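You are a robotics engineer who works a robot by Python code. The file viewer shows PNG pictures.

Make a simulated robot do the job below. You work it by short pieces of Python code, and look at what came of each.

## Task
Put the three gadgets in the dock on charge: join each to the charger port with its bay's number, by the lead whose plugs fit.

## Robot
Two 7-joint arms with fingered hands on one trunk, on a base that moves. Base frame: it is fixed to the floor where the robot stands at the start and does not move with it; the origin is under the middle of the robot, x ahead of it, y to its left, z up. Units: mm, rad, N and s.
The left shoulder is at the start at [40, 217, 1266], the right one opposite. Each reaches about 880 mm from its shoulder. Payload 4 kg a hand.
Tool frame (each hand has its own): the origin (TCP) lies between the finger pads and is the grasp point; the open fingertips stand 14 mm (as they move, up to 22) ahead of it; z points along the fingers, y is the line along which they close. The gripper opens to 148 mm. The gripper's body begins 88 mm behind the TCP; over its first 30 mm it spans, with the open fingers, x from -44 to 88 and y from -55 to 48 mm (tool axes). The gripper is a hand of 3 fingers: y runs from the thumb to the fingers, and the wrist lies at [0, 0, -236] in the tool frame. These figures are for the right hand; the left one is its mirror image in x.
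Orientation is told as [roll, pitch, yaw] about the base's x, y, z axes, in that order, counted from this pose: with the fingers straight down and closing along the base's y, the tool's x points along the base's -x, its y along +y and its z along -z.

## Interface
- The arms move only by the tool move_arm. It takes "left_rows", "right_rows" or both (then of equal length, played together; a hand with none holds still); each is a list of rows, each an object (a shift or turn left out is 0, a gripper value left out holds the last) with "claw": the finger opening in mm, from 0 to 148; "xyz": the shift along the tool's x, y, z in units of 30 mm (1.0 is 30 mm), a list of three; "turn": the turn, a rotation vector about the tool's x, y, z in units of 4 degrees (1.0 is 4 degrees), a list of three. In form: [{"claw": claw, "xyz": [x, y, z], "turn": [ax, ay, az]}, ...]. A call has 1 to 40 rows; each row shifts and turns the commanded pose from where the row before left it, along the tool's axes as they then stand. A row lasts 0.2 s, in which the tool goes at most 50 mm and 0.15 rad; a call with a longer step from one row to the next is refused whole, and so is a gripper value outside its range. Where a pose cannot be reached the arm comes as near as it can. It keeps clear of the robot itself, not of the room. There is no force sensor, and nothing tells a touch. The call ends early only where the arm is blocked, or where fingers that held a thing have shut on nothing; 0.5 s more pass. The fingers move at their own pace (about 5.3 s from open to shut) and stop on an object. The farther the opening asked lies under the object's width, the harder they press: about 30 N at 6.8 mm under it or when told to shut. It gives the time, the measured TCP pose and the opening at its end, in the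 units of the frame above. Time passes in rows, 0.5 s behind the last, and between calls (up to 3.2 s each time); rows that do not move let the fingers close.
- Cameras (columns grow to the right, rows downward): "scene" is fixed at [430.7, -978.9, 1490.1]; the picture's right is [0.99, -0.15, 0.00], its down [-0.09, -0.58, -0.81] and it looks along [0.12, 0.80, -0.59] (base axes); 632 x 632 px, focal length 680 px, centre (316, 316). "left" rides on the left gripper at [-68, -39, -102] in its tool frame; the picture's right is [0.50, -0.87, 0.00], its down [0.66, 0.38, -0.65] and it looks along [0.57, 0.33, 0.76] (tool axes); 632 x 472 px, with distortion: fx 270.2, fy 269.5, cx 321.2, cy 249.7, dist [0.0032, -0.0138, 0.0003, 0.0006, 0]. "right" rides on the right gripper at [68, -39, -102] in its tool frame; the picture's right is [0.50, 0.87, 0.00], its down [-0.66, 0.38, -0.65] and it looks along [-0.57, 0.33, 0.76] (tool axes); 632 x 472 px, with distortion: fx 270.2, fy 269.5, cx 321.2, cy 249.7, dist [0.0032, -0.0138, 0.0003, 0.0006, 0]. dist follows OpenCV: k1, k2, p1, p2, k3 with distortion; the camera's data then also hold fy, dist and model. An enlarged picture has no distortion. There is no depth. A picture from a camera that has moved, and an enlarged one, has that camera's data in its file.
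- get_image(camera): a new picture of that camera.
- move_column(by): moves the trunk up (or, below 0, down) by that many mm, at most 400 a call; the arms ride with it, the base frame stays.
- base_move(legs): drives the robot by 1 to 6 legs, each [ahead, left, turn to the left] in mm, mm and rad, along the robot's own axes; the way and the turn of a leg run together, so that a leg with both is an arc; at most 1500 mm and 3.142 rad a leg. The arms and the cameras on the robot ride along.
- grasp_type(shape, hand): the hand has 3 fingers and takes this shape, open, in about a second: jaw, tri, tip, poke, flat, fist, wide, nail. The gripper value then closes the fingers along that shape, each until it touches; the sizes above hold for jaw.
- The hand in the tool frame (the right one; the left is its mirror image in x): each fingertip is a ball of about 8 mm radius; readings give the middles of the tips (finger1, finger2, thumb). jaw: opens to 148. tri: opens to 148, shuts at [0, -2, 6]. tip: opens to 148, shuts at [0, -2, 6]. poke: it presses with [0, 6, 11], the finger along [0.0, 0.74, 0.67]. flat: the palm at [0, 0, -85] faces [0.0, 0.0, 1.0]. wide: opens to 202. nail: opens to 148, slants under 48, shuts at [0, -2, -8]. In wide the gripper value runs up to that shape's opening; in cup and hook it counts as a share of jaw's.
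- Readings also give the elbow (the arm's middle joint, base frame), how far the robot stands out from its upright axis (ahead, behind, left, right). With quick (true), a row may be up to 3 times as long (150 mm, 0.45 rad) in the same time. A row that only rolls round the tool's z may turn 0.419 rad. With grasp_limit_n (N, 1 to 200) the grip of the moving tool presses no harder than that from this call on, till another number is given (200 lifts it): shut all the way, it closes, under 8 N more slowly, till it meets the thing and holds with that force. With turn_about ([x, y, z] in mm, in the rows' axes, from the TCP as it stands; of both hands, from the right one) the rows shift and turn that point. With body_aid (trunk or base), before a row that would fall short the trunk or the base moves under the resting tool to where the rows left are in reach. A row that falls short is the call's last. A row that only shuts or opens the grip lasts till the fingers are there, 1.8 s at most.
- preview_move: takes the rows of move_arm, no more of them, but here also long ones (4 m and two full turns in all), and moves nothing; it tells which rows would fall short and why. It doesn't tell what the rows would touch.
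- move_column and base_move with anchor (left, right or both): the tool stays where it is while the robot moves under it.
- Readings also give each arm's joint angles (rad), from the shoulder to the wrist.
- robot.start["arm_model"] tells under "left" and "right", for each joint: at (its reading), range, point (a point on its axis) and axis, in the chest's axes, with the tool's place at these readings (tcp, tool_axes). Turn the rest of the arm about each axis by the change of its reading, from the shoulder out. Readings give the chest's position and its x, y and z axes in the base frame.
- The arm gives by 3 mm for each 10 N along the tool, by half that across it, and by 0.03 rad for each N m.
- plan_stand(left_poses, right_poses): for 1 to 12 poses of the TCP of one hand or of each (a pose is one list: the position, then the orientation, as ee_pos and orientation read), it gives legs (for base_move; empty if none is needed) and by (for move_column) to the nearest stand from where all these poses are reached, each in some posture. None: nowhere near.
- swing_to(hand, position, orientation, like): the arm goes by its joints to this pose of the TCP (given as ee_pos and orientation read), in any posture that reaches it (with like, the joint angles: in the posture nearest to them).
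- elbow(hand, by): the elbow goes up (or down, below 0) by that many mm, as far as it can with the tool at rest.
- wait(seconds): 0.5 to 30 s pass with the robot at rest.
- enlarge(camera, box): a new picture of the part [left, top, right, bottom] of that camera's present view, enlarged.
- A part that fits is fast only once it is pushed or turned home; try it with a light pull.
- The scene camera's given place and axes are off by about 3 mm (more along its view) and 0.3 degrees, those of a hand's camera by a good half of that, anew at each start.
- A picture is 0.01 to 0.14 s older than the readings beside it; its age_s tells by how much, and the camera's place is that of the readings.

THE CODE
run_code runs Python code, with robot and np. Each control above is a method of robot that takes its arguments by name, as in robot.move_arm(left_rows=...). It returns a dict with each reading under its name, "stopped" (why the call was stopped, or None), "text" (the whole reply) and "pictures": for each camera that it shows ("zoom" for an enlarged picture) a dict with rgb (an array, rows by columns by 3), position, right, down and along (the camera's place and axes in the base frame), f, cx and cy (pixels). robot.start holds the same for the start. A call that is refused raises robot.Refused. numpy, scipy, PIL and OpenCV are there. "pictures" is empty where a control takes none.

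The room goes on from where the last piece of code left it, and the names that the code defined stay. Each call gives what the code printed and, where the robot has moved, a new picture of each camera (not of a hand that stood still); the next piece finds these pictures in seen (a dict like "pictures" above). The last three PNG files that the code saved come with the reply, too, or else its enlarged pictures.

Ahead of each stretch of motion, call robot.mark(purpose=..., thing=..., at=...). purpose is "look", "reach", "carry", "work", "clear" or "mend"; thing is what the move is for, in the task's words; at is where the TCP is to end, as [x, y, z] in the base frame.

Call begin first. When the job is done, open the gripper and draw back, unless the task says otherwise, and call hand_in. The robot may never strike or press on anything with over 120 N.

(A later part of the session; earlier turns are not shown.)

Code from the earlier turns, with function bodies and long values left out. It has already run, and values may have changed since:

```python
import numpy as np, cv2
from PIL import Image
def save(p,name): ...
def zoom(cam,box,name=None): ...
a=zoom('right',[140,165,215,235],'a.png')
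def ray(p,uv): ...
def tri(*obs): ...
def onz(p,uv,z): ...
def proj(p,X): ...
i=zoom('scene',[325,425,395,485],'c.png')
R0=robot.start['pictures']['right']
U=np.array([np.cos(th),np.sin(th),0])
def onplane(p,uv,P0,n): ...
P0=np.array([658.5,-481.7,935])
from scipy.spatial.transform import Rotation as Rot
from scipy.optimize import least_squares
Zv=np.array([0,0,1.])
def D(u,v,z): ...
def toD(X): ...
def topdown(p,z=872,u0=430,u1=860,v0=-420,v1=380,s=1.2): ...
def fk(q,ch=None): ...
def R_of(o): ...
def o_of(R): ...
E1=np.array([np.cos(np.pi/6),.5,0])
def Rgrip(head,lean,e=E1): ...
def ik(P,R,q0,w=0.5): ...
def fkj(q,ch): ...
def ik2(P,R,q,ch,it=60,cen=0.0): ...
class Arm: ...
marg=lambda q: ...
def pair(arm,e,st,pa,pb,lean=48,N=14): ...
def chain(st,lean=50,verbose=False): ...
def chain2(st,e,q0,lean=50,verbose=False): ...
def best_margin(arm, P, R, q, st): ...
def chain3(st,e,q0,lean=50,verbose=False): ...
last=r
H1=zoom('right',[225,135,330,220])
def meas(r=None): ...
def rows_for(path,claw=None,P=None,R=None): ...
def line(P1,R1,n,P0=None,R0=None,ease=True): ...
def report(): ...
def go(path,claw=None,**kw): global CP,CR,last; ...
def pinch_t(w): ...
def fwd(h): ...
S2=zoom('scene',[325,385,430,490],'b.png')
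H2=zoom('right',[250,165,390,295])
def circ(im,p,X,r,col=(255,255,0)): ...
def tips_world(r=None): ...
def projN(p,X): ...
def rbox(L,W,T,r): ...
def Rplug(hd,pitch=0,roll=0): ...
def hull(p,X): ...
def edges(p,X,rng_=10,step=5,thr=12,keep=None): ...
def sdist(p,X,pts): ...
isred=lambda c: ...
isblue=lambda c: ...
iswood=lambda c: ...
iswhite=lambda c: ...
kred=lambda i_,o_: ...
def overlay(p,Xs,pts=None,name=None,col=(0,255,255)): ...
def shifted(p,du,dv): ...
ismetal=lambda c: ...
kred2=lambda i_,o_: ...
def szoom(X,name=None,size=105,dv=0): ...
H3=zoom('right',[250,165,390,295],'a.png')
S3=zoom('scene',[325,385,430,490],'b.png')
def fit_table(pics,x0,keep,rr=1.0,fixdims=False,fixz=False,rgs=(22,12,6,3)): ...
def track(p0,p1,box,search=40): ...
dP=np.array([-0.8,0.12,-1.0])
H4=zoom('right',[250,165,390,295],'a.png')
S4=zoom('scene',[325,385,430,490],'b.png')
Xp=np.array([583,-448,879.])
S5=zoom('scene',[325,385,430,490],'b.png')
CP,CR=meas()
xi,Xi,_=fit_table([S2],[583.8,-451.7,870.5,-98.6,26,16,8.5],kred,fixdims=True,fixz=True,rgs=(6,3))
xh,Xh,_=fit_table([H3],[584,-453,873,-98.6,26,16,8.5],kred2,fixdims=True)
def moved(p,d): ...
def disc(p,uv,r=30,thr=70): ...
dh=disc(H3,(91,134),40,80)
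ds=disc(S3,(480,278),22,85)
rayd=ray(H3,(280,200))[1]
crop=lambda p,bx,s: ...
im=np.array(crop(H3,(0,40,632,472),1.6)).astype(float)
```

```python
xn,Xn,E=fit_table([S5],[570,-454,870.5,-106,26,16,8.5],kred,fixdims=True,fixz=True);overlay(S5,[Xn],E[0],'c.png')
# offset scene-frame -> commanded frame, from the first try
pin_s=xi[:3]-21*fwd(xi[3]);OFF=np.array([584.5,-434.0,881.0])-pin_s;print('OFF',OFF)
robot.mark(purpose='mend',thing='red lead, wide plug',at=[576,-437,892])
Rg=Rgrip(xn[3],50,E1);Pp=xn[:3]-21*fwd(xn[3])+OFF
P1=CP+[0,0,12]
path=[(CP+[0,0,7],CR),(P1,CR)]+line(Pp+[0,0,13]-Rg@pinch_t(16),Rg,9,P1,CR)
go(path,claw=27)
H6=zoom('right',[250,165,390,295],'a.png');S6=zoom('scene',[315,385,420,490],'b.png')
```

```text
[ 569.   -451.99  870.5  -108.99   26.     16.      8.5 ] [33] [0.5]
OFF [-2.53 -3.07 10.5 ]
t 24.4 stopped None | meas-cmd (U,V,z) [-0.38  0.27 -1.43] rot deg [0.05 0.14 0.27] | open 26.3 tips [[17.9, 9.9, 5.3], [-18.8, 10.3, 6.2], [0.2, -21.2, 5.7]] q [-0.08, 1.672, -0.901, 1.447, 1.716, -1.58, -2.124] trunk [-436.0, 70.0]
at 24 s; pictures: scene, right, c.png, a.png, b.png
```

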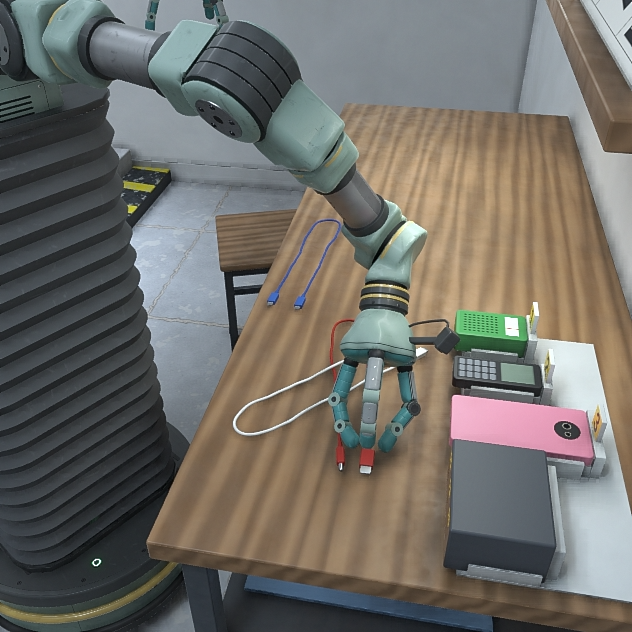

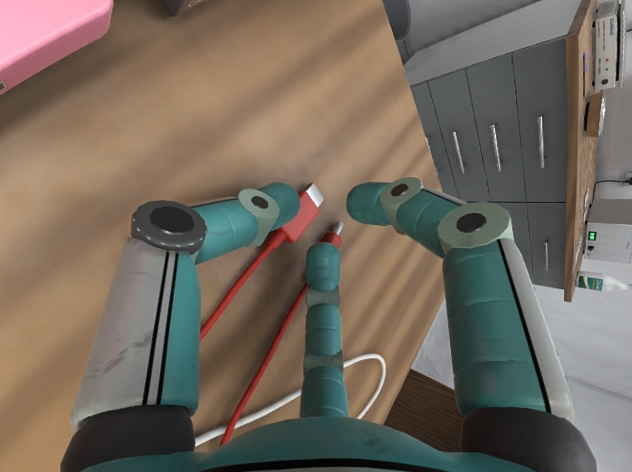

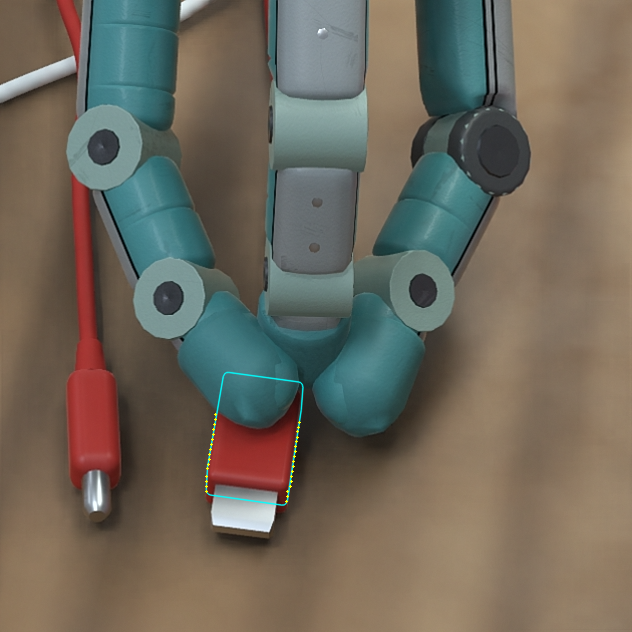

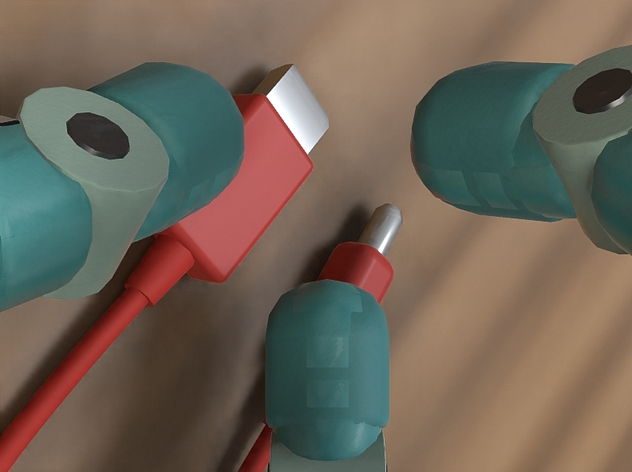

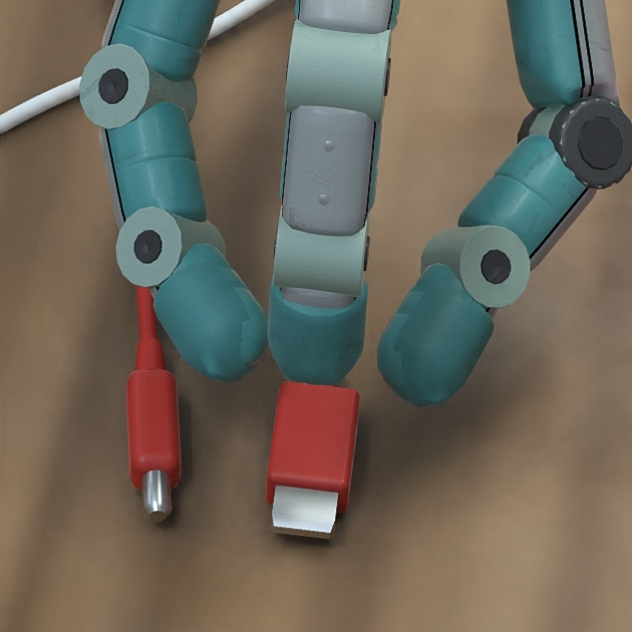

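```python
def rel(x,X):
    d=np.array(X)-x[:3];f_=fwd(x[3]);return np.array([d@f_,d@np.cross(Zv,f_),d[2]])
Hc=moved(H3,xi[:3]-xh[:3])
print('first try: disc',rel(xi,tri((Hc,dh),(S3,ds))[0]),'thumb',rel(xi,tri((Hc,(178,138)),(S3,(423,380)))[0]),'f2',rel(xi,tri((Hc,(329,343)),(S3,(216,383)))[0]),'f1',rel(xi,tri((Hc,(482,138)),(S3,(333,373)))[0]))
xn,Xn,E=fit_table([S6],[569,-454,870.5,-109,26,16,8.5],kred,fixdims=True,fixz=True)
xh6,Xh6,E=fit_table([H6],[568,-455,873,-109,26,16,8.5],kred2,fixdims=True)
Hc6=moved(H6,xn[:3]-xh6[:3])
T=tri((Hc6,disc(H6,(98,135),40,80)),(S6,disc(S6,(496,266),22,85)));print(T)
print('now: disc',rel(xn,T[0]),'thumb',rel(xn,tri((Hc6,(183,139)),(S6,(423,360)))[0]),'f2',rel(xn,tri((Hc6,(327,339)),(S6,(224,337)))[0]))
print(CP,meas()[0],H6['position']-CR@np.array([68,-39,-102.]))
```

```text
first try: disc [-35.3   33.58  23.12] thumb [-21.02  20.96   9.64] f2 [-21.52 -19.87   8.08] f1 [ 0.41  0.66 34.26]
[ 568.48 -454.42  870.5  -107.44   26.     16.      8.5 ] [52] [0.66]
[ 567.73 -456.35  871.37 -108.12   26.     16.      8.5 ] [54] [0.3]
(array([ 610.54, -429.55,  906.35]), [0.41, 0.41])
now: disc [-36.33  32.67  35.85] thumb [-22.5   19.67  22.39] f2 [-24.   -19.67  20.88]
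[ 572.87 -436.47  904.93] [ 572.6 -436.1  903.5] [ 573.53 -435.    903.26]
at 24 s; pictures: none, as the robot has not moved
```

```python
Pp=CP+CR@pinch_t(16)+1.7*fwd(-108)+[0,0,-13.5];Rg=Rgrip(-107.8,50,E1);print(Pp)
go(line(Pp-Rg@pinch_t(16),Rg,4))
H7=zoom('right',[250,165,390,295]);S7=zoom('scene',[315,385,420,490],'c.png')
go([(CP,CR)],claw=15)
H8=zoom('right',[250,165,390,295],'a.png');S8=zoom('scene',[315,385,420,490],'b.png')
```

```text
[ 572.78 -436.82  880.5 ]
t 25.9 stopped None | meas-cmd (U,V,z) [-0.13  0.17  1.07] rot deg [ 0.15 -0.29 -0.  ] | open 26.4 tips [[17.9, 9.9, 5.3], [-17.5, 11.0, 5.8], [0.2, -21.2, 5.7]] q [-0.086, 1.644, -0.904, 1.438, 1.672, -1.559, -2.121] trunk [-436.0, 70.0]
t 27.1 stopped None | meas-cmd (U,V,z) [-0.57  0.22  0.87] rot deg [ 0.23 -0.22  0.17] | open 16.5 tips [[2.1, -0.2, -0.6], [-4.5, 9.5, 2.0], [0.0, -11.3, 3.3]] q [-0.086, 1.644, -0.904, 1.438, 1.672, -1.559, -2.119] trunk [-436.0, 70.0]
at 27 s; pictures: scene, right, c.png, a.png, b.png
```

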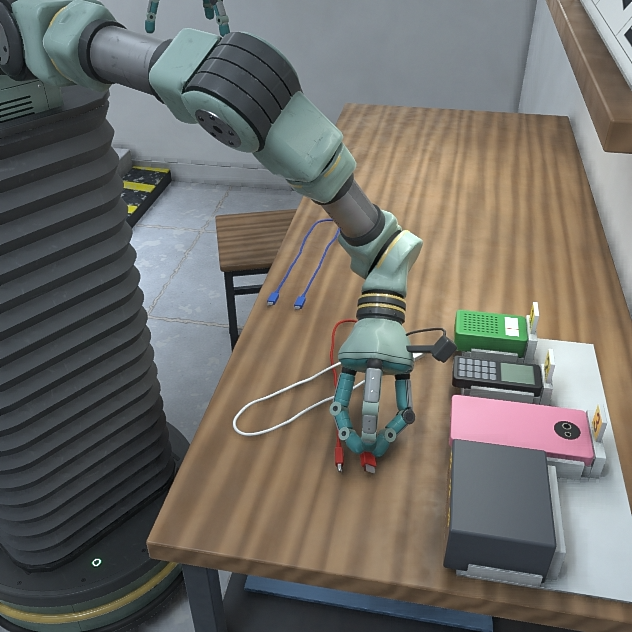

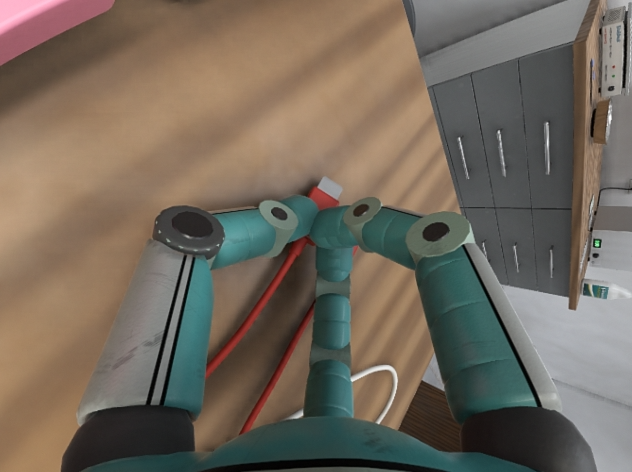

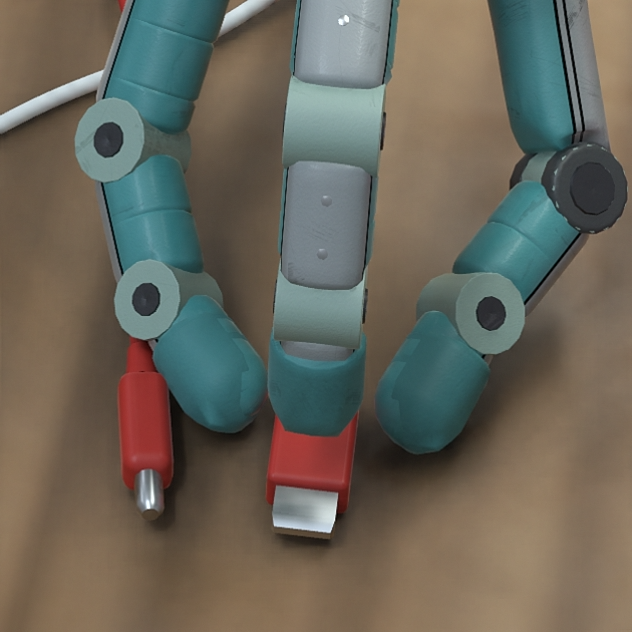

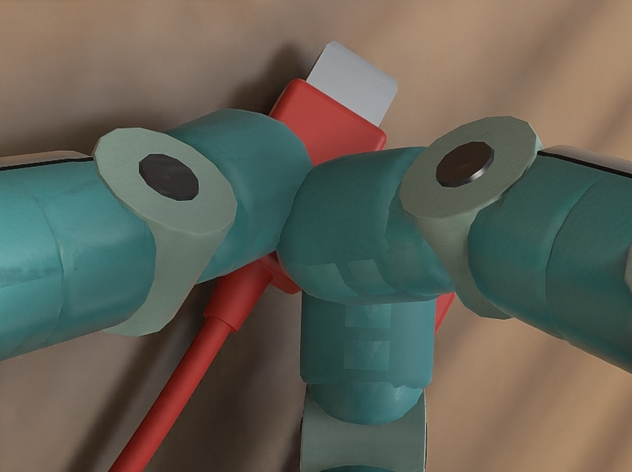

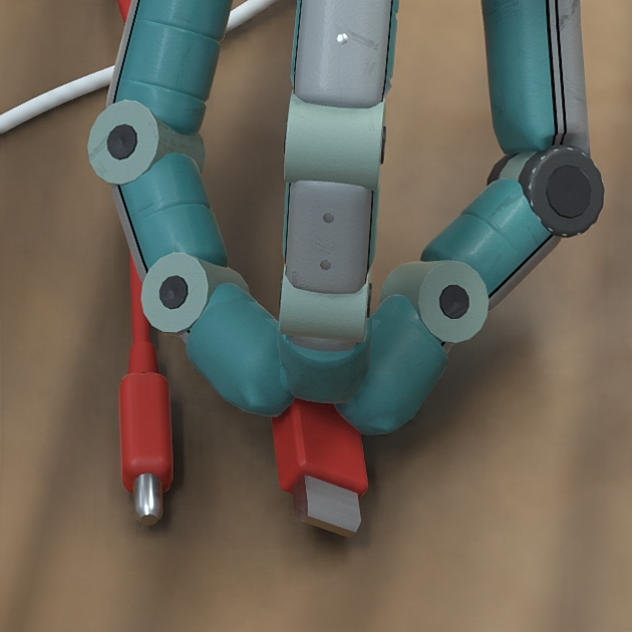

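```python
r=robot.get_image(camera='right');print(r['text'],r.keys())
H9=zoom('right',[270,165,375,270]);S9=zoom('scene',[335,420,400,485])
for p,nm,dd in ((H9,'a.png',(6,-3)),(S9,'b.png',(20,-8))):
    im=np.clip((p['rgb'].astype(float)-15)*1.7,0,255).astype(np.uint8)
    for X in tips_world(): circ(im,shifted(p,*dd),X,8)
    Image.fromarray(im).save(nm)
print(last['text'])
```

```text
taken dict_keys(['stopped', 'text', 'taken', 'pictures'])
clock: 27.1
left_ee_pos: [407.2, 384.3, 1181.8]
left_orientation: [0.001, 0.001, 0.685]
left_opening: 147.7
left_shape: jaw
left_fingertips: [[-71.6, 40.9, 6.2], [71.5, 41.5, 5.3], [-0.2, -81.8, 6.0]]
left_joint angles: [1.878, 0.164, -1.492, 1.588, -1.972, 2.082, -0.822]
left_elbow: [182.7, 555.2, 1378.4]
right_ee_pos: [571.9, -437.7, 892.3]
right_orientation: [0.53, 0.725, 1.99]
right_opening: 16.5
right_shape: jaw
right_fingertips: [[2.1, -0.2, -0.6], [-4.5, 9.5, 2.0], [0.0, -11.3, 3.3]]
right_joint angles: [-0.086, 1.644, -0.904, 1.438, 1.672, -1.559, -2.119]
right_elbow: [457.1, -295.9, 1268.4]
right joints allow a turn about the tool's z of: [5.061, -0.873]
trunk travel left (down, up): [-436.0, 70.0]
robot x, y, heading: [41.7, 116.6, 0.684]
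stands out: [547.0, 276.0, 301.0, 816.0]
chest position: [45.2, 118.1, 1264.1]
chest axes: [[0.775, 0.6319, -0.0033], [-0.6319, 0.775, 0.0025], [0.0041, 0.0002, 1.0]]
at 27 s; pictures: a.png, b.png
```

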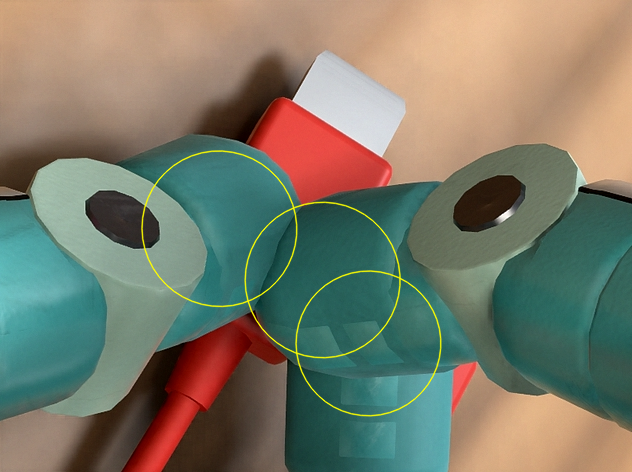

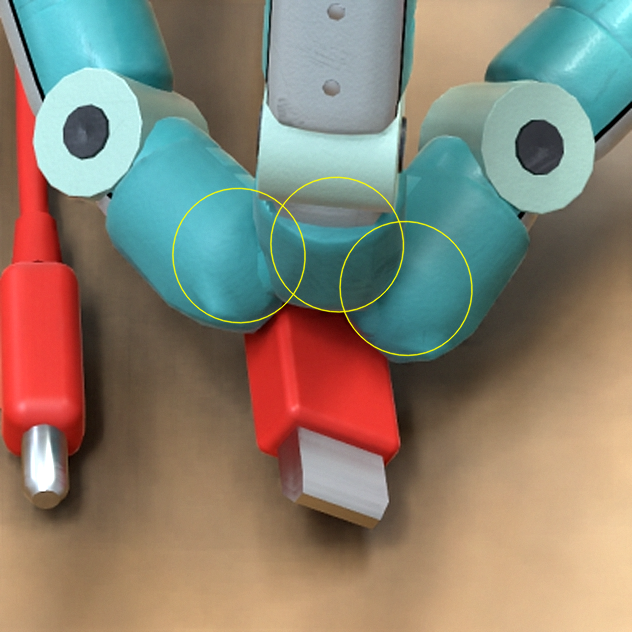

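```python
# metal of the wide plug: corner points from the first views
def local(x,X): 
    r_=rel(x,X);r_[2]-=x[6]/2;return r_
Hc1=moved(H1,xi[:3]-np.array([582.05,-453.53,871.08]))
print(local(xi,tri((Hc,(317,107)),(i,(529,391)))[0]),local(xi,tri((Hc,(360,168)),(i,(437,390)))[0]),local(xi,tri((Hc,(343,74)),(i,(531,451)))[0]),local(xi,tri((Hc,(379,128)),(i,(444,451)))[0]),local(xi,tri((Hc,(184,318)),(i,(461,190)))[0]))
def fit6(pics,x0,dims,keeps,rr=1.0,rgs=(25,14,7,3),extra=None):
    x=np.array(x0,float);B=rbox(*dims,rr)
    mk=lambda x:B@Rplug(*x[3:6]).T+x[:3]
    def ex(x): return np.concatenate([3*(proj(p,x[:3]+Rplug(*x[3:6])@np.array(l_))-uv) for p,uv,l_ in extra]) if extra else np.zeros(0)
    if extra: x=least_squares(lambda x:np.r_[ex(x),0.05*(x-x0)],x).x
    E=[]
    for rg in rgs:
        E=[edges(p,mk(x),rg,keep=kp) for p,kp in zip(pics,keeps)]
        x=least_squares(lambda x:np.r_[np.concatenate([sdist(p,mk(x),e) for p,e in zip(pics,E)]),0.05*(x-x0),ex(x)],x,loss='soft_l1',f_scale=max(1.0,rg/4)).x
    print(x,[len(e) for e in E],[round(float(np.sqrt(np.mean(sdist(p,mk(x),e)**2))),2) for p,e in zip(pics,E)])
    return x,mk(x),E
Hs=shifted(H9,9,0);Ss=shifted(S9,20,-2)
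x9,X9,E=fit6([Hs,Ss],[570,-455,880,-100,-10,25],(26,16,8.5),[kred2,kred],rgs=(8,4),extra=[(Hs,(294,99),(0,6,2.5)),(Hs,(385,157),(0,-6,2.5)),(Ss,(299,428),(0,-6,2.5)),(Ss,(384,459),(0,6,2.5)),(Ss,(302,492),(10,-5.5,1)),(Ss,(379,520),(10,5.5,1)),(Hs,(194,404),(-36,0,0))])
overlay(Hs,[X9],E[0],'a.png');overlay(Ss,[X9],E[1],'b.png');print(X9[:,2].min())
P,R=meas();Rp=Rplug(*x9[3:6])
print('tips in plug frame',[Rp.T@(X-x9[:3]) for X in tips_world()],'tool z in plug',Rp.T@R[:,2])
```

```text
[0.7  6.1  2.53] [ 0.88 -5.97  2.94] [9.08 5.54 0.75] [ 9.33 -5.56  0.88] [-35.33   0.2    1.5 ]
[ 568.45 -458.3   880.21  -96.47    1.46  -30.4 ] [35, 45] [1.7, 1.1]
872.233692286684
tips in plug frame [array([-19.62,  -5.36,  13.43]), array([-20.55, -14.29,   5.45]), array([-19.91,   6.32,  10.88])] tool z in plug [ 0.73  0.21 -0.65]
at 27 s; pictures: a.png, b.png
```

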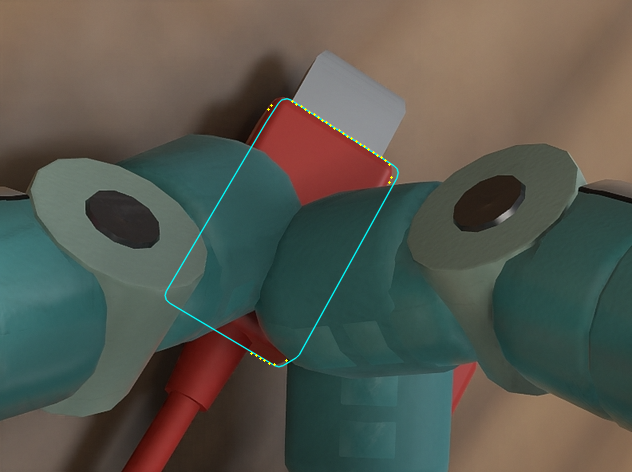

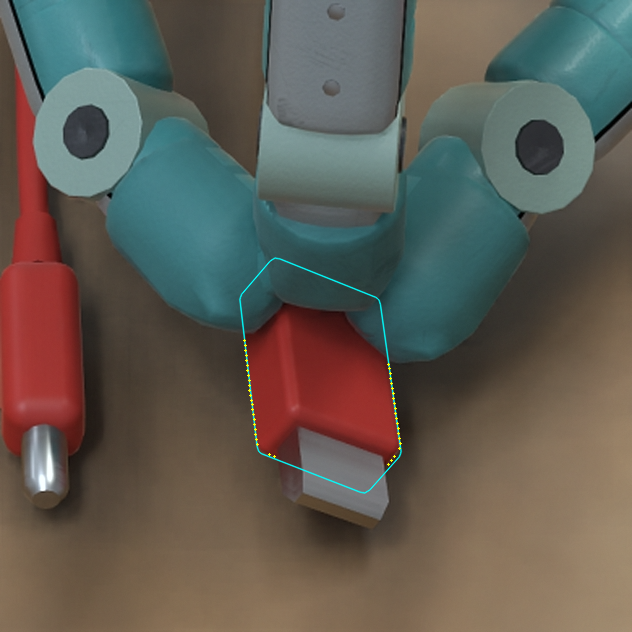

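```python
go([(CP+[0,0,2],CR),(CP+[0,0,5],CR),(CP+[0,0,7],CR),(CP+[0,0,7],CR),(CP+[0,0,7],CR)],claw=27,grasp_limit_n=4)
H6=zoom('right',[250,165,390,295],'a.png');S6=zoom('scene',[315,385,420,490],'b.png')
```

```text
t 28.2 stopped None | meas-cmd (U,V,z) [-0.77  0.48  0.57] rot deg [ 0.23 -0.22  0.17] | open 27.4 tips [[18.8, 11.2, 5.8], [-18.1, 11.1, 6.0], [0.5, -22.7, 5.9]] q [-0.089, 1.669, -0.911, 1.457, 1.682, -1.548, -2.121] trunk [-436.0, 70.0]
at 28 s; pictures: scene, right, a.png, b.png
```

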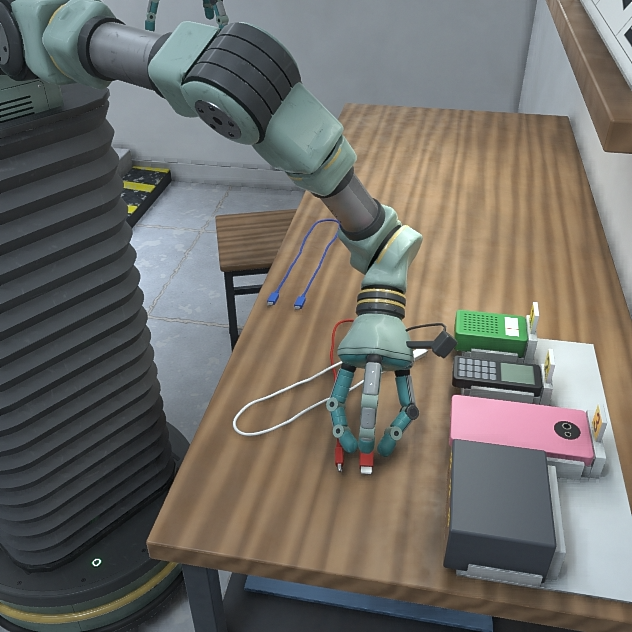

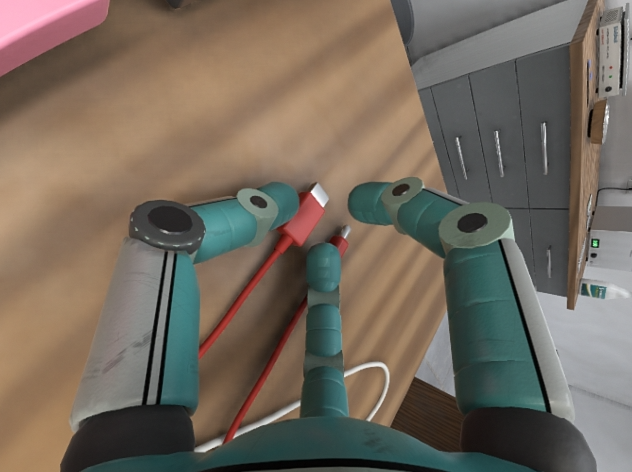

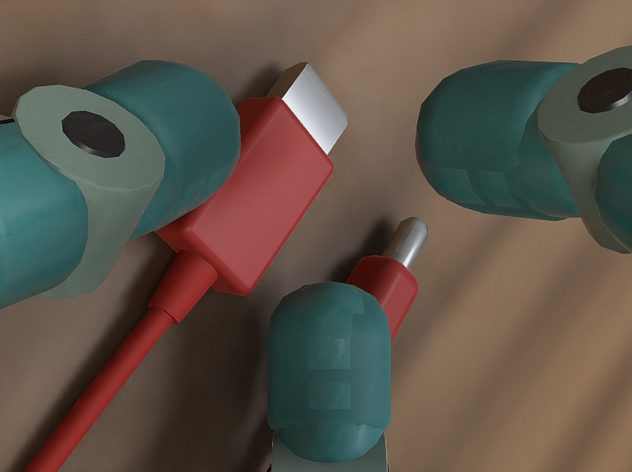

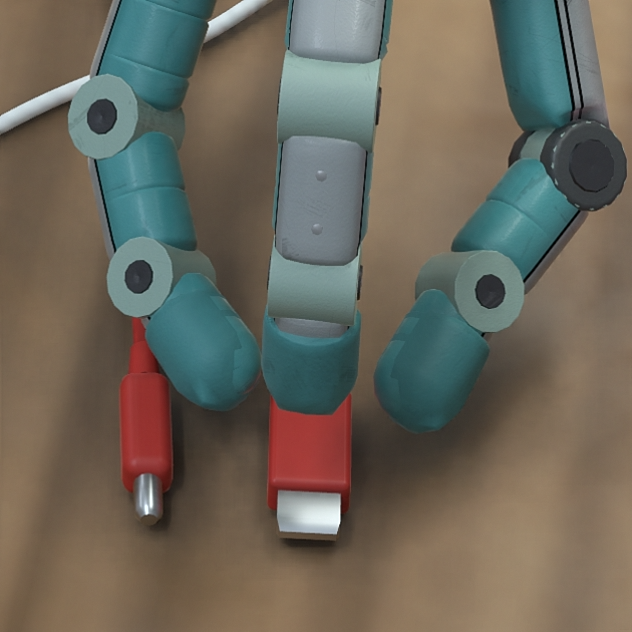

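```python
xn,Xn,E=fit_table([S6],[569,-455,870.5,-103,26,16,8.5],kred,fixdims=True,fixz=True)
xh6,Xh6,E=fit_table([H6],[568,-456,873,-104,26,16,8.5],kred2,fixdims=True)
print(rel(xh6,H6['position']),rel(xh,H3['position']))
# heading from the hand camera; place from the shift since the last try
xh7,_,_=fit_table([H7],[568,-456,873,-108,26,16,8.5],kred2,fixdims=True)
print(track(S7,S6,(270,485,345,540)))
m7=onz(S7,(302,529),875.5);m6=onz(S6,(308.5,533),875.5);hd=xh6[3]
dpin=(m6-30*fwd(hd))-(m7-30*fwd(-107.8));print(dpin,hd)
Pp=np.array([572.78,-436.82,880.3])+dpin;Rg=Rgrip(hd,50,E1)
if np.linalg.norm(dpin)<4 and -107<hd<-99:
    go(line(Pp-Rg@pinch_t(16),Rg,3))
    H7=zoom('right',[250,165,390,295]);S7=zoom('scene',[315,385,420,490],'c.png')
    go([(CP,CR)],claw=16,grasp_limit_n=3)
    H8=zoom('right',[250,165,390,295],'a.png');S8=zoom('scene',[315,385,420,490],'b.png')
```

```text
[ 569.1  -453.64  870.5  -102.53   26.     16.      8.5 ] [40] [0.34]
[ 567.76 -456.44  873.11 -102.86   26.     16.      8.5 ] [60] [0.42]
[-67.16  70.67 121.59] [-72.02  67.3  114.3 ]
[ 565.65 -456.62  873.14 -107.59   26.     16.      8.5 ] [68] [0.36]
[4.26 2.47 0.87]
[-1.46 -0.48  0.  ] -102.86039933273406
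t 29.2 stopped None | meas-cmd (U,V,z) [-0.92  1.06 -0.63] rot deg [-0.11 -0.02 -0.24] | open 27.5 tips [[18.8, 11.2, 5.8], [-18.1, 11.1, 6.0], [0.5, -22.7, 5.9]] q [-0.105, 1.674, -0.937, 1.508, 1.593, -1.491, -2.119] trunk [-436.0, 70.0]
t 30.4 stopped None | meas-cmd (U,V,z) [-0.89  1.28 -0.83] rot deg [ 0.02 -0.07 -0.13] | open 16.2 tips [[10.6, 6.5, 4.1], [-13.3, 9.0, 5.6], [-0.1, -16.7, 5.6]] q [-0.105, 1.674, -0.937, 1.508, 1.593, -1.489, -2.119] trunk [-436.0, 70.0]
at 30 s; pictures: scene, right, c.png, a.png, b.png
```

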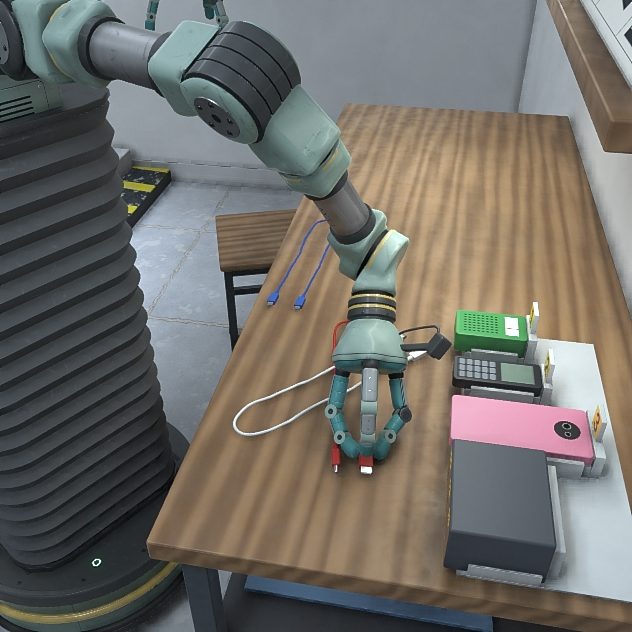

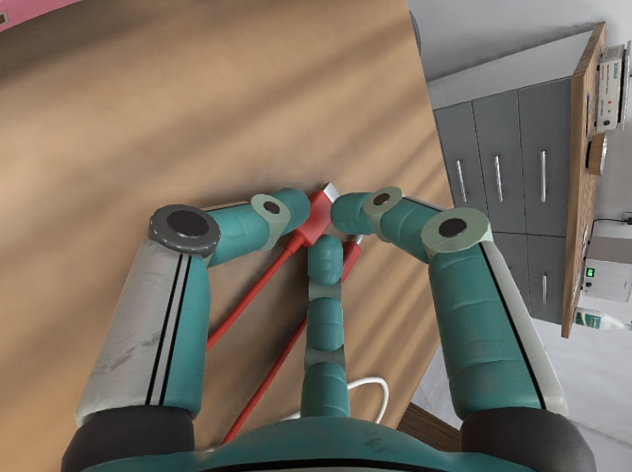

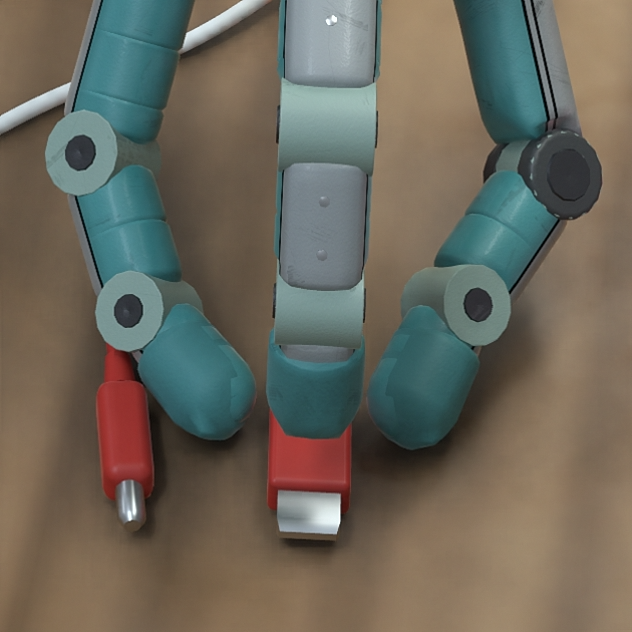

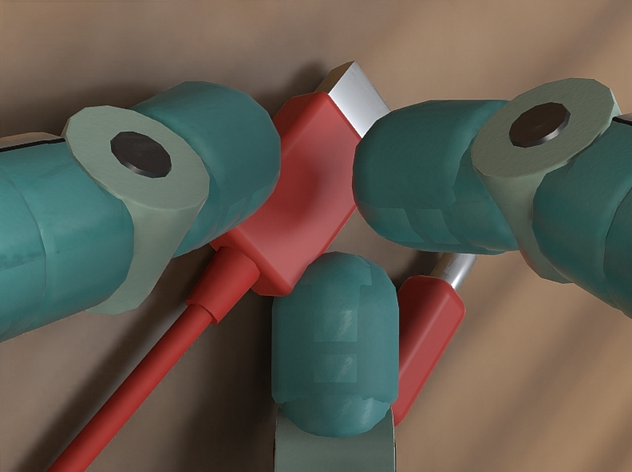

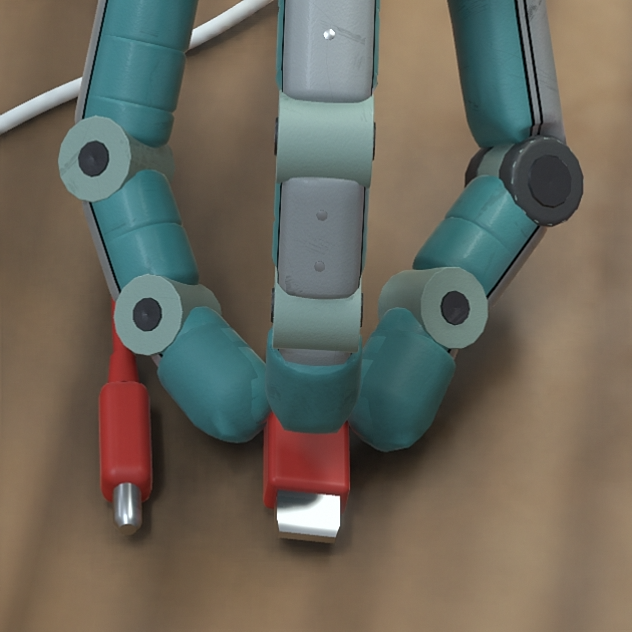

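```python
xh7,_,_=fit_table([H7],[568,-456,873,-103,26,16,8.5],kred2,fixdims=True)
xn2=xn.copy();xn2[:3]=xi[:3]+onz(S6,(308.5,533),875.5)-onz(S2,(324.5,511),875.5)-9*fwd(-102.7)+9*fwd(xi[3]);print(xn2)
Hc7=moved(H7,xn2[:3]-xh7[:3])
T=tri((Hc7,disc(H7,(94,134),40,80)),(S7,disc(S7,(478,304),22,85)));print('before closing disc',rel(xn2,T[0]),T[1])
Hc8=dict(Hc7);Hc8['rgb']=H8['rgb']
T=tri((Hc8,disc(H8,(141,155),40,80)),(S8,disc(S8,(455,308),22,85)));print('after disc',rel(xn2,T[0]),T[1])
print(rel(xh7,H7['position']),rel(xh,H3['position']))
print('fingers free->down',track(H6,H7,(20,80,160,200)),track(H6,H7,(275,300,385,460)))
x8,X8,E=fit6([Hc8,S8],[*(xn2[:3]+[0,0,4.25]),-103,0,0],(26,16,8.5),[kred2,kred],rgs=(14,7,3));overlay(Hc8,[X8],E[0],'a.png');overlay(S8,[X8],E[1],'b.png');save(H7,'c.png')
```

```text
[ 567.61 -456.39  873.24 -102.7    26.     16.      8.5 ] [71] [0.42]
[ 568.79 -455.01  870.5  -102.53   26.     16.      8.5 ]
before closing disc [-35.82  32.53  23.17] [0.26, 0.26]
after disc [-33.68  27.91  24.15] [0.28, 0.28]
[-73.06  66.34 114.36] [-72.02  67.3  114.3 ]
fingers free->down [2.09 1.65 0.98] [-0.21  0.34  0.97]
[ 567.96 -456.42  876.56 -101.47    3.49   -6.71] [48, 29] [1.29, 0.2]
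at 30 s; pictures: a.png, b.png, c.png
```

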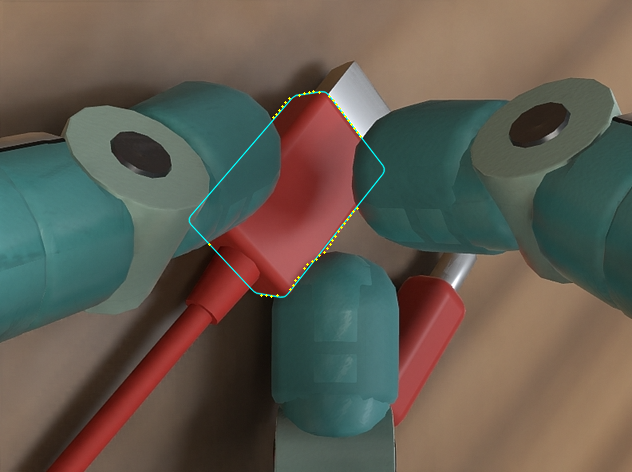

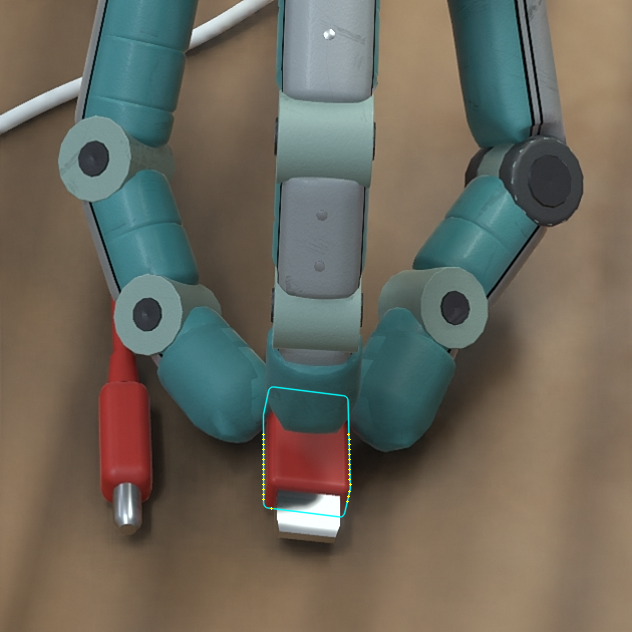

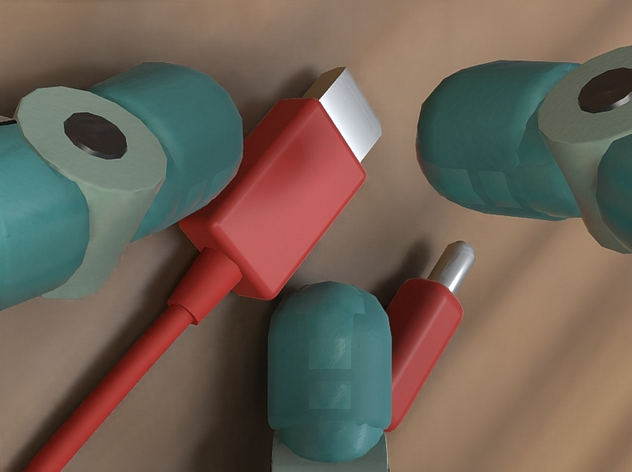

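```python
robot.mark(purpose='carry',thing='red lead, wide plug to charger port 2',at=D(755,-302,915).tolist())
go(line(CP+[0,0,28],CR,5))
HZ=[250,150,390,280]
H9=zoom('right',[250,165,390,295],'a.png');S9=zoom('scene',[315,385,420,490],'b.png')
```

```text
t 31.7 stopped None | meas-cmd (U,V,z) [ 0.35  0.13 -0.93] rot deg [ 0.02 -0.07 -0.13] | open 16.9 tips [[10.6, 6.5, 4.1], [-13.6, 8.2, 6.3], [-0.5, -17.0, 6.4]] q [-0.105, 1.754, -0.958, 1.566, 1.63, -1.463, -2.131] trunk [-436.0, 70.0]
at 32 s; pictures: scene, right, a.png, b.png
```

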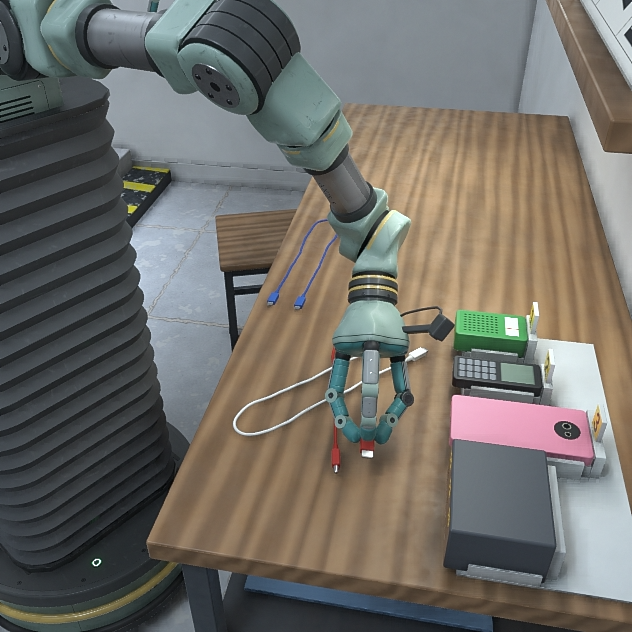

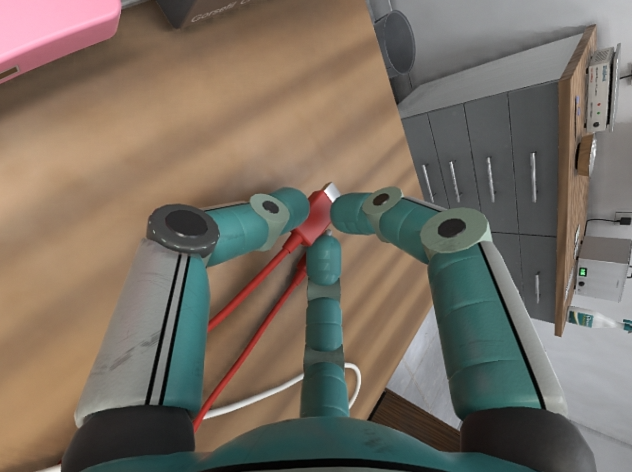

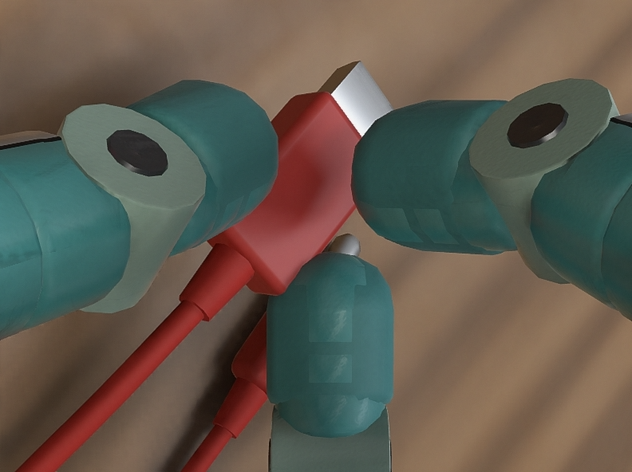

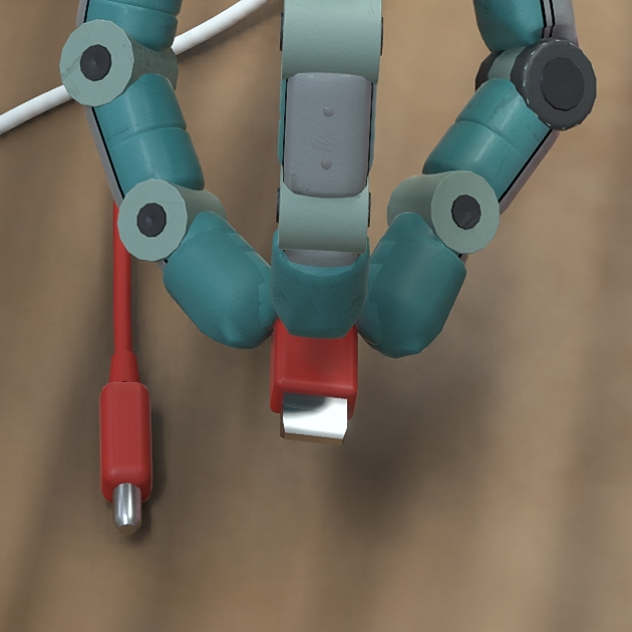

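```python
def arc(Pp1,R1,n,pt,lift=0):
    Pp0=CP+CR@pt;path=line(Pp1,R1,n,Pp0,CR);out=[]
    for k_,(P,R) in enumerate(path):
        s=(k_+1)/n;out.append((P+lift*np.sin(np.pi*s)*Zv-R@pt,R))
    return out
path=arc(D(733,-302.6,907.5),Rgrip(-19,50,E1),18,pinch_t(16),6)
print(robot.preview_move(right_rows=rows_for(path))['text'])
go(path)
H10=zoom('right',[265,125,405,230],'a.png');S10=szoom(D(762,-302,905),'b.png')
```

```text
every row is in reach
right fingertips at the last pose, as now bent (base frame): [[606.0, -528.0, 925.0], [591.0, -538.0, 908.0], [600.0, -510.0, 907.0]]
t 35.9 stopped None | meas-cmd (U,V,z) [-0.69  1.02  0.67] rot deg [-0.05  0.21 -0.12] | open 16.9 tips [[11.4, 7.2, 5.2], [-14.6, 7.9, 5.3], [-0.2, -15.9, 5.9]] q [0.047, 1.766, -1.986, 1.445, -0.696, -1.059, -1.178] trunk [-436.0, 70.0]
at 36 s; pictures: scene, right, a.png, b.png
```

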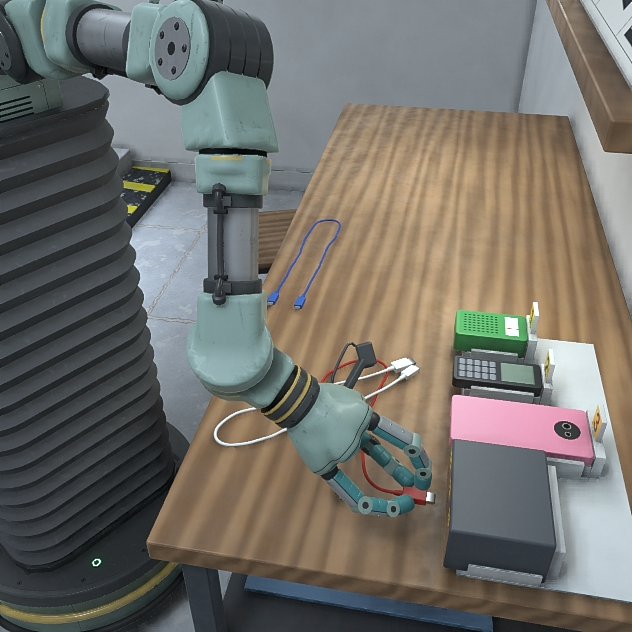

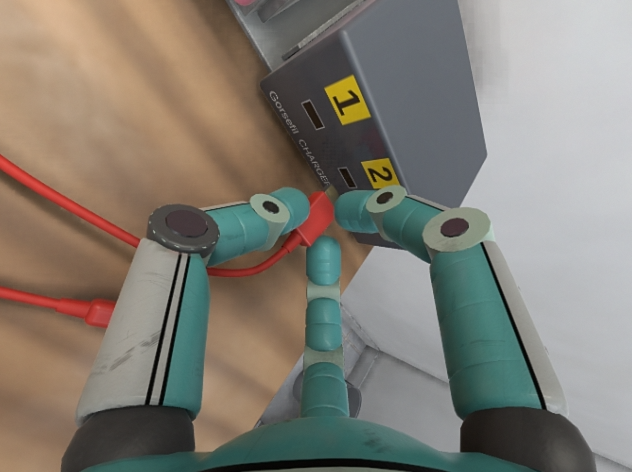

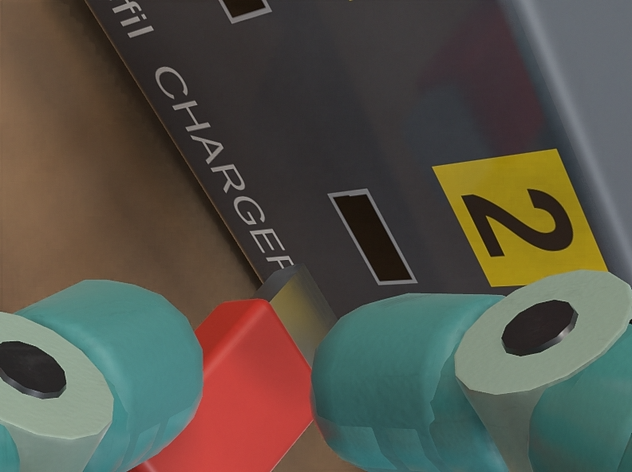

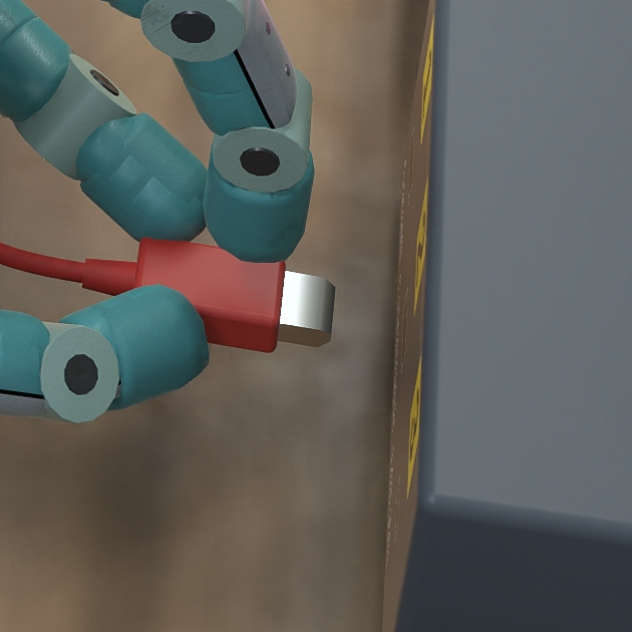

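```python
H10w=zoom('right',[280,65,440,195],'a.png')
S10l=zoom('scene',[425,435,475,530],'b.png')
save(zoom('scene',[290,330,440,480]),'c.png')
for uvs in ([(339,356),(395,395),(374,433),(312,390)],[(203,263),(266,306),(241,342),(173,297)]):
    print(np.array([toD(onplane(a,uv,P0,U)) for uv in uvs]))
```

```text
[[ 779.45 -272.65  914.53]
 [ 779.45 -255.72  914.7 ]
 [ 779.45 -255.06  931.52]
 [ 779.45 -273.3   931.1 ]]
[[ 779.45 -311.27  914.69]
 [ 779.45 -293.78  914.6 ]
 [ 779.45 -293.23  931.02]
 [ 779.45 -311.43  931.23]]
at 36 s; pictures: a.png, b.png, c.png
```

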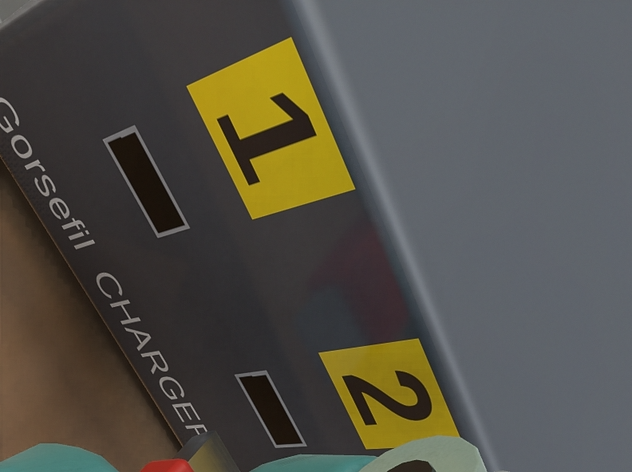

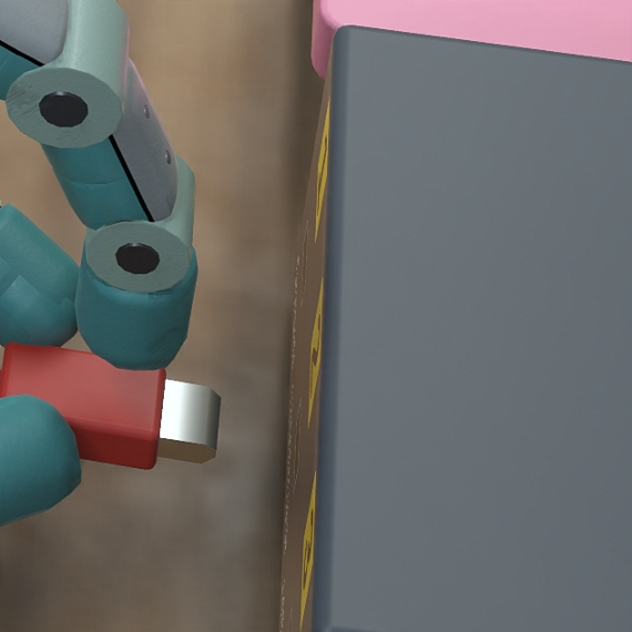

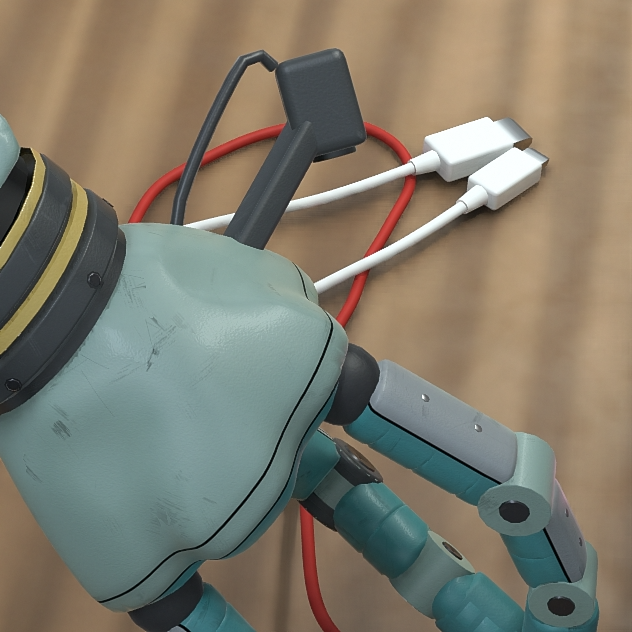

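```python
UF=779.45;PV={'c1':-264.15,'c2':-302.55,'c3':-340.95};ZC=900.15
def rect(v,z,hw,hh,u=UF): return [D(u,v+hw,z-hh),D(u,v+hw,z+hh),D(u,v-hw,z+hh),D(u,v-hw,z-hh)]
def adj(p,d):
    q=dict(p);Rr=Rot.from_rotvec(np.radians(d[3:6])).as_matrix();q['position']=p['position']+d[:3]
    for k_ in('right','down','along'): q[k_]=Rr@p[k_]
    return q
def register(p,X,uv,sp=2.0,sr=0.25):
    X=np.array(X);uv=np.array(uv,float)
    s=least_squares(lambda d:np.r_[(projN(adj(p,d),X)-uv).ravel(),d[:3]/sp,d[3:]/sr],np.zeros(6))
    print('reg',toD(s.x[:3]),s.x[3:],'res',np.round(s.fun[:-6],1));return s.x
XF=rect(PV['c1'],ZC,7,3.65)+rect(PV['c1'],922.95,8.85,8.3)+rect(PV['c2'],ZC,7,3.65)+[rect(PV['c2'],922.95,8.85,8.3)[k_] for k_ in(0,1,3)]
uv=[(103,140),(135,125),(190,229),(159,238),(186,85),(292,37),(355,189),(252,219),(235,375),(266,371),(306,446),(276,448),(319,352),(419,338),(365,450)]
print(np.array([toD(onplane(H10w,q,P0,U)) for q in uv]))
dHc=register(H10w,XF,uv)
XS=[rect(PV[c_],922.95,8.85,8.3)[k_] for c_ in PV for k_ in(1,3)]
dSc=register(S10l,XS,[(330,95),(315,241),(323,277),(308,428),(316,470),(300,627)],3,0.3)
Hr=adj(H10,dHc);Sr=adj(S10,dSc)
print('metal rear-left',[toD(tri((Hr,(269,302)),(Sr,(285,270)))[0]),tri((Hr,(269,302)),(Sr,(285,270)))[1]],'tip-left',toD(tri((Hr,(301,264)),(Sr,(335,283)))[0]))
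H10b=zoom('right',[270,160,375,260]);Hb=adj(H10b,dHc)
def show(*ims,name='a.png',gain=1.0):
    hh=max(x.shape[0] for x in ims);Image.fromarray(np.clip(np.hstack([np.pad(x,((0,hh-x.shape[0]),(0,0),(0,0))) for x in ims]).astype(float)*gain,0,255).astype(np.uint8)).save(name)
kred3=lambda i_,o_:isred(i_)&~isred(o_)&(o_[:,0]>o_[:,1]-8)
x10,X10,E=fit6([Hb,Sr],[*D(754,-302,902),-19,0,0],(26,16,8.5),[kred3,kred3],rgs=(25,14,7,3))
print(toD(x10[:3]));show(overlay(Hb,[X10],E[0]),overlay(Sr,[X10],E[1]))
```

```text
[[ 779.45 -255.99  897.17]
 [ 779.45 -255.91  904.27]
 [ 779.45 -271.05  904.04]
 [ 779.45 -271.    897.29]
 [ 779.45 -254.15  915.7 ]
 [ 779.45 -254.27  933.06]
 [ 779.45 -272.16  932.85]
 [ 779.45 -272.14  915.57]
 [ 779.45 -295.37  897.  ]
 [ 779.45 -295.37  903.85]
 [ 779.45 -310.31  903.71]
 [ 779.45 -310.42  896.93]
 [ 779.45 -293.38  915.69]
 [ 779.45 -293.41  932.95]
 [ 779.45 -311.67  915.14]]
reg [ 1.26 -2.14 -4.06] [-0.14 -0.46  0.32] res [-0.2  1.3  2.1  0.9  0.  -4.3 -3.4 -2.5  0.5  0.3 -1.9 -0.4 -0.1  1.1  1.1  1.2 -0.4  1.4  2.7  0.7  1.6 -1.6 -2.1 -1.6 -0.1  1.4 -1.4  0.9  2.   0.7]
reg [ 0.12 -5.07  8.  ] [-0.41 -0.03  0.15] res [-0.2  0.1 -0.2  2.2  0.4 -3.7 -0.3  0.7  0.3 -2.9 -0.1  3.5]
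metal rear-left [array([ 757.81, -295.35,  902.83]), [0.6, 0.6]] tip-left [ 766.37 -296.    901.54]
[ 617.96 -531.84  900.89  -20.4     3.8    -0.3 ] [76, 47] [1.46, 1.71]
[ 757.44 -301.68  900.89]
at 36 s; pictures: a.png
```

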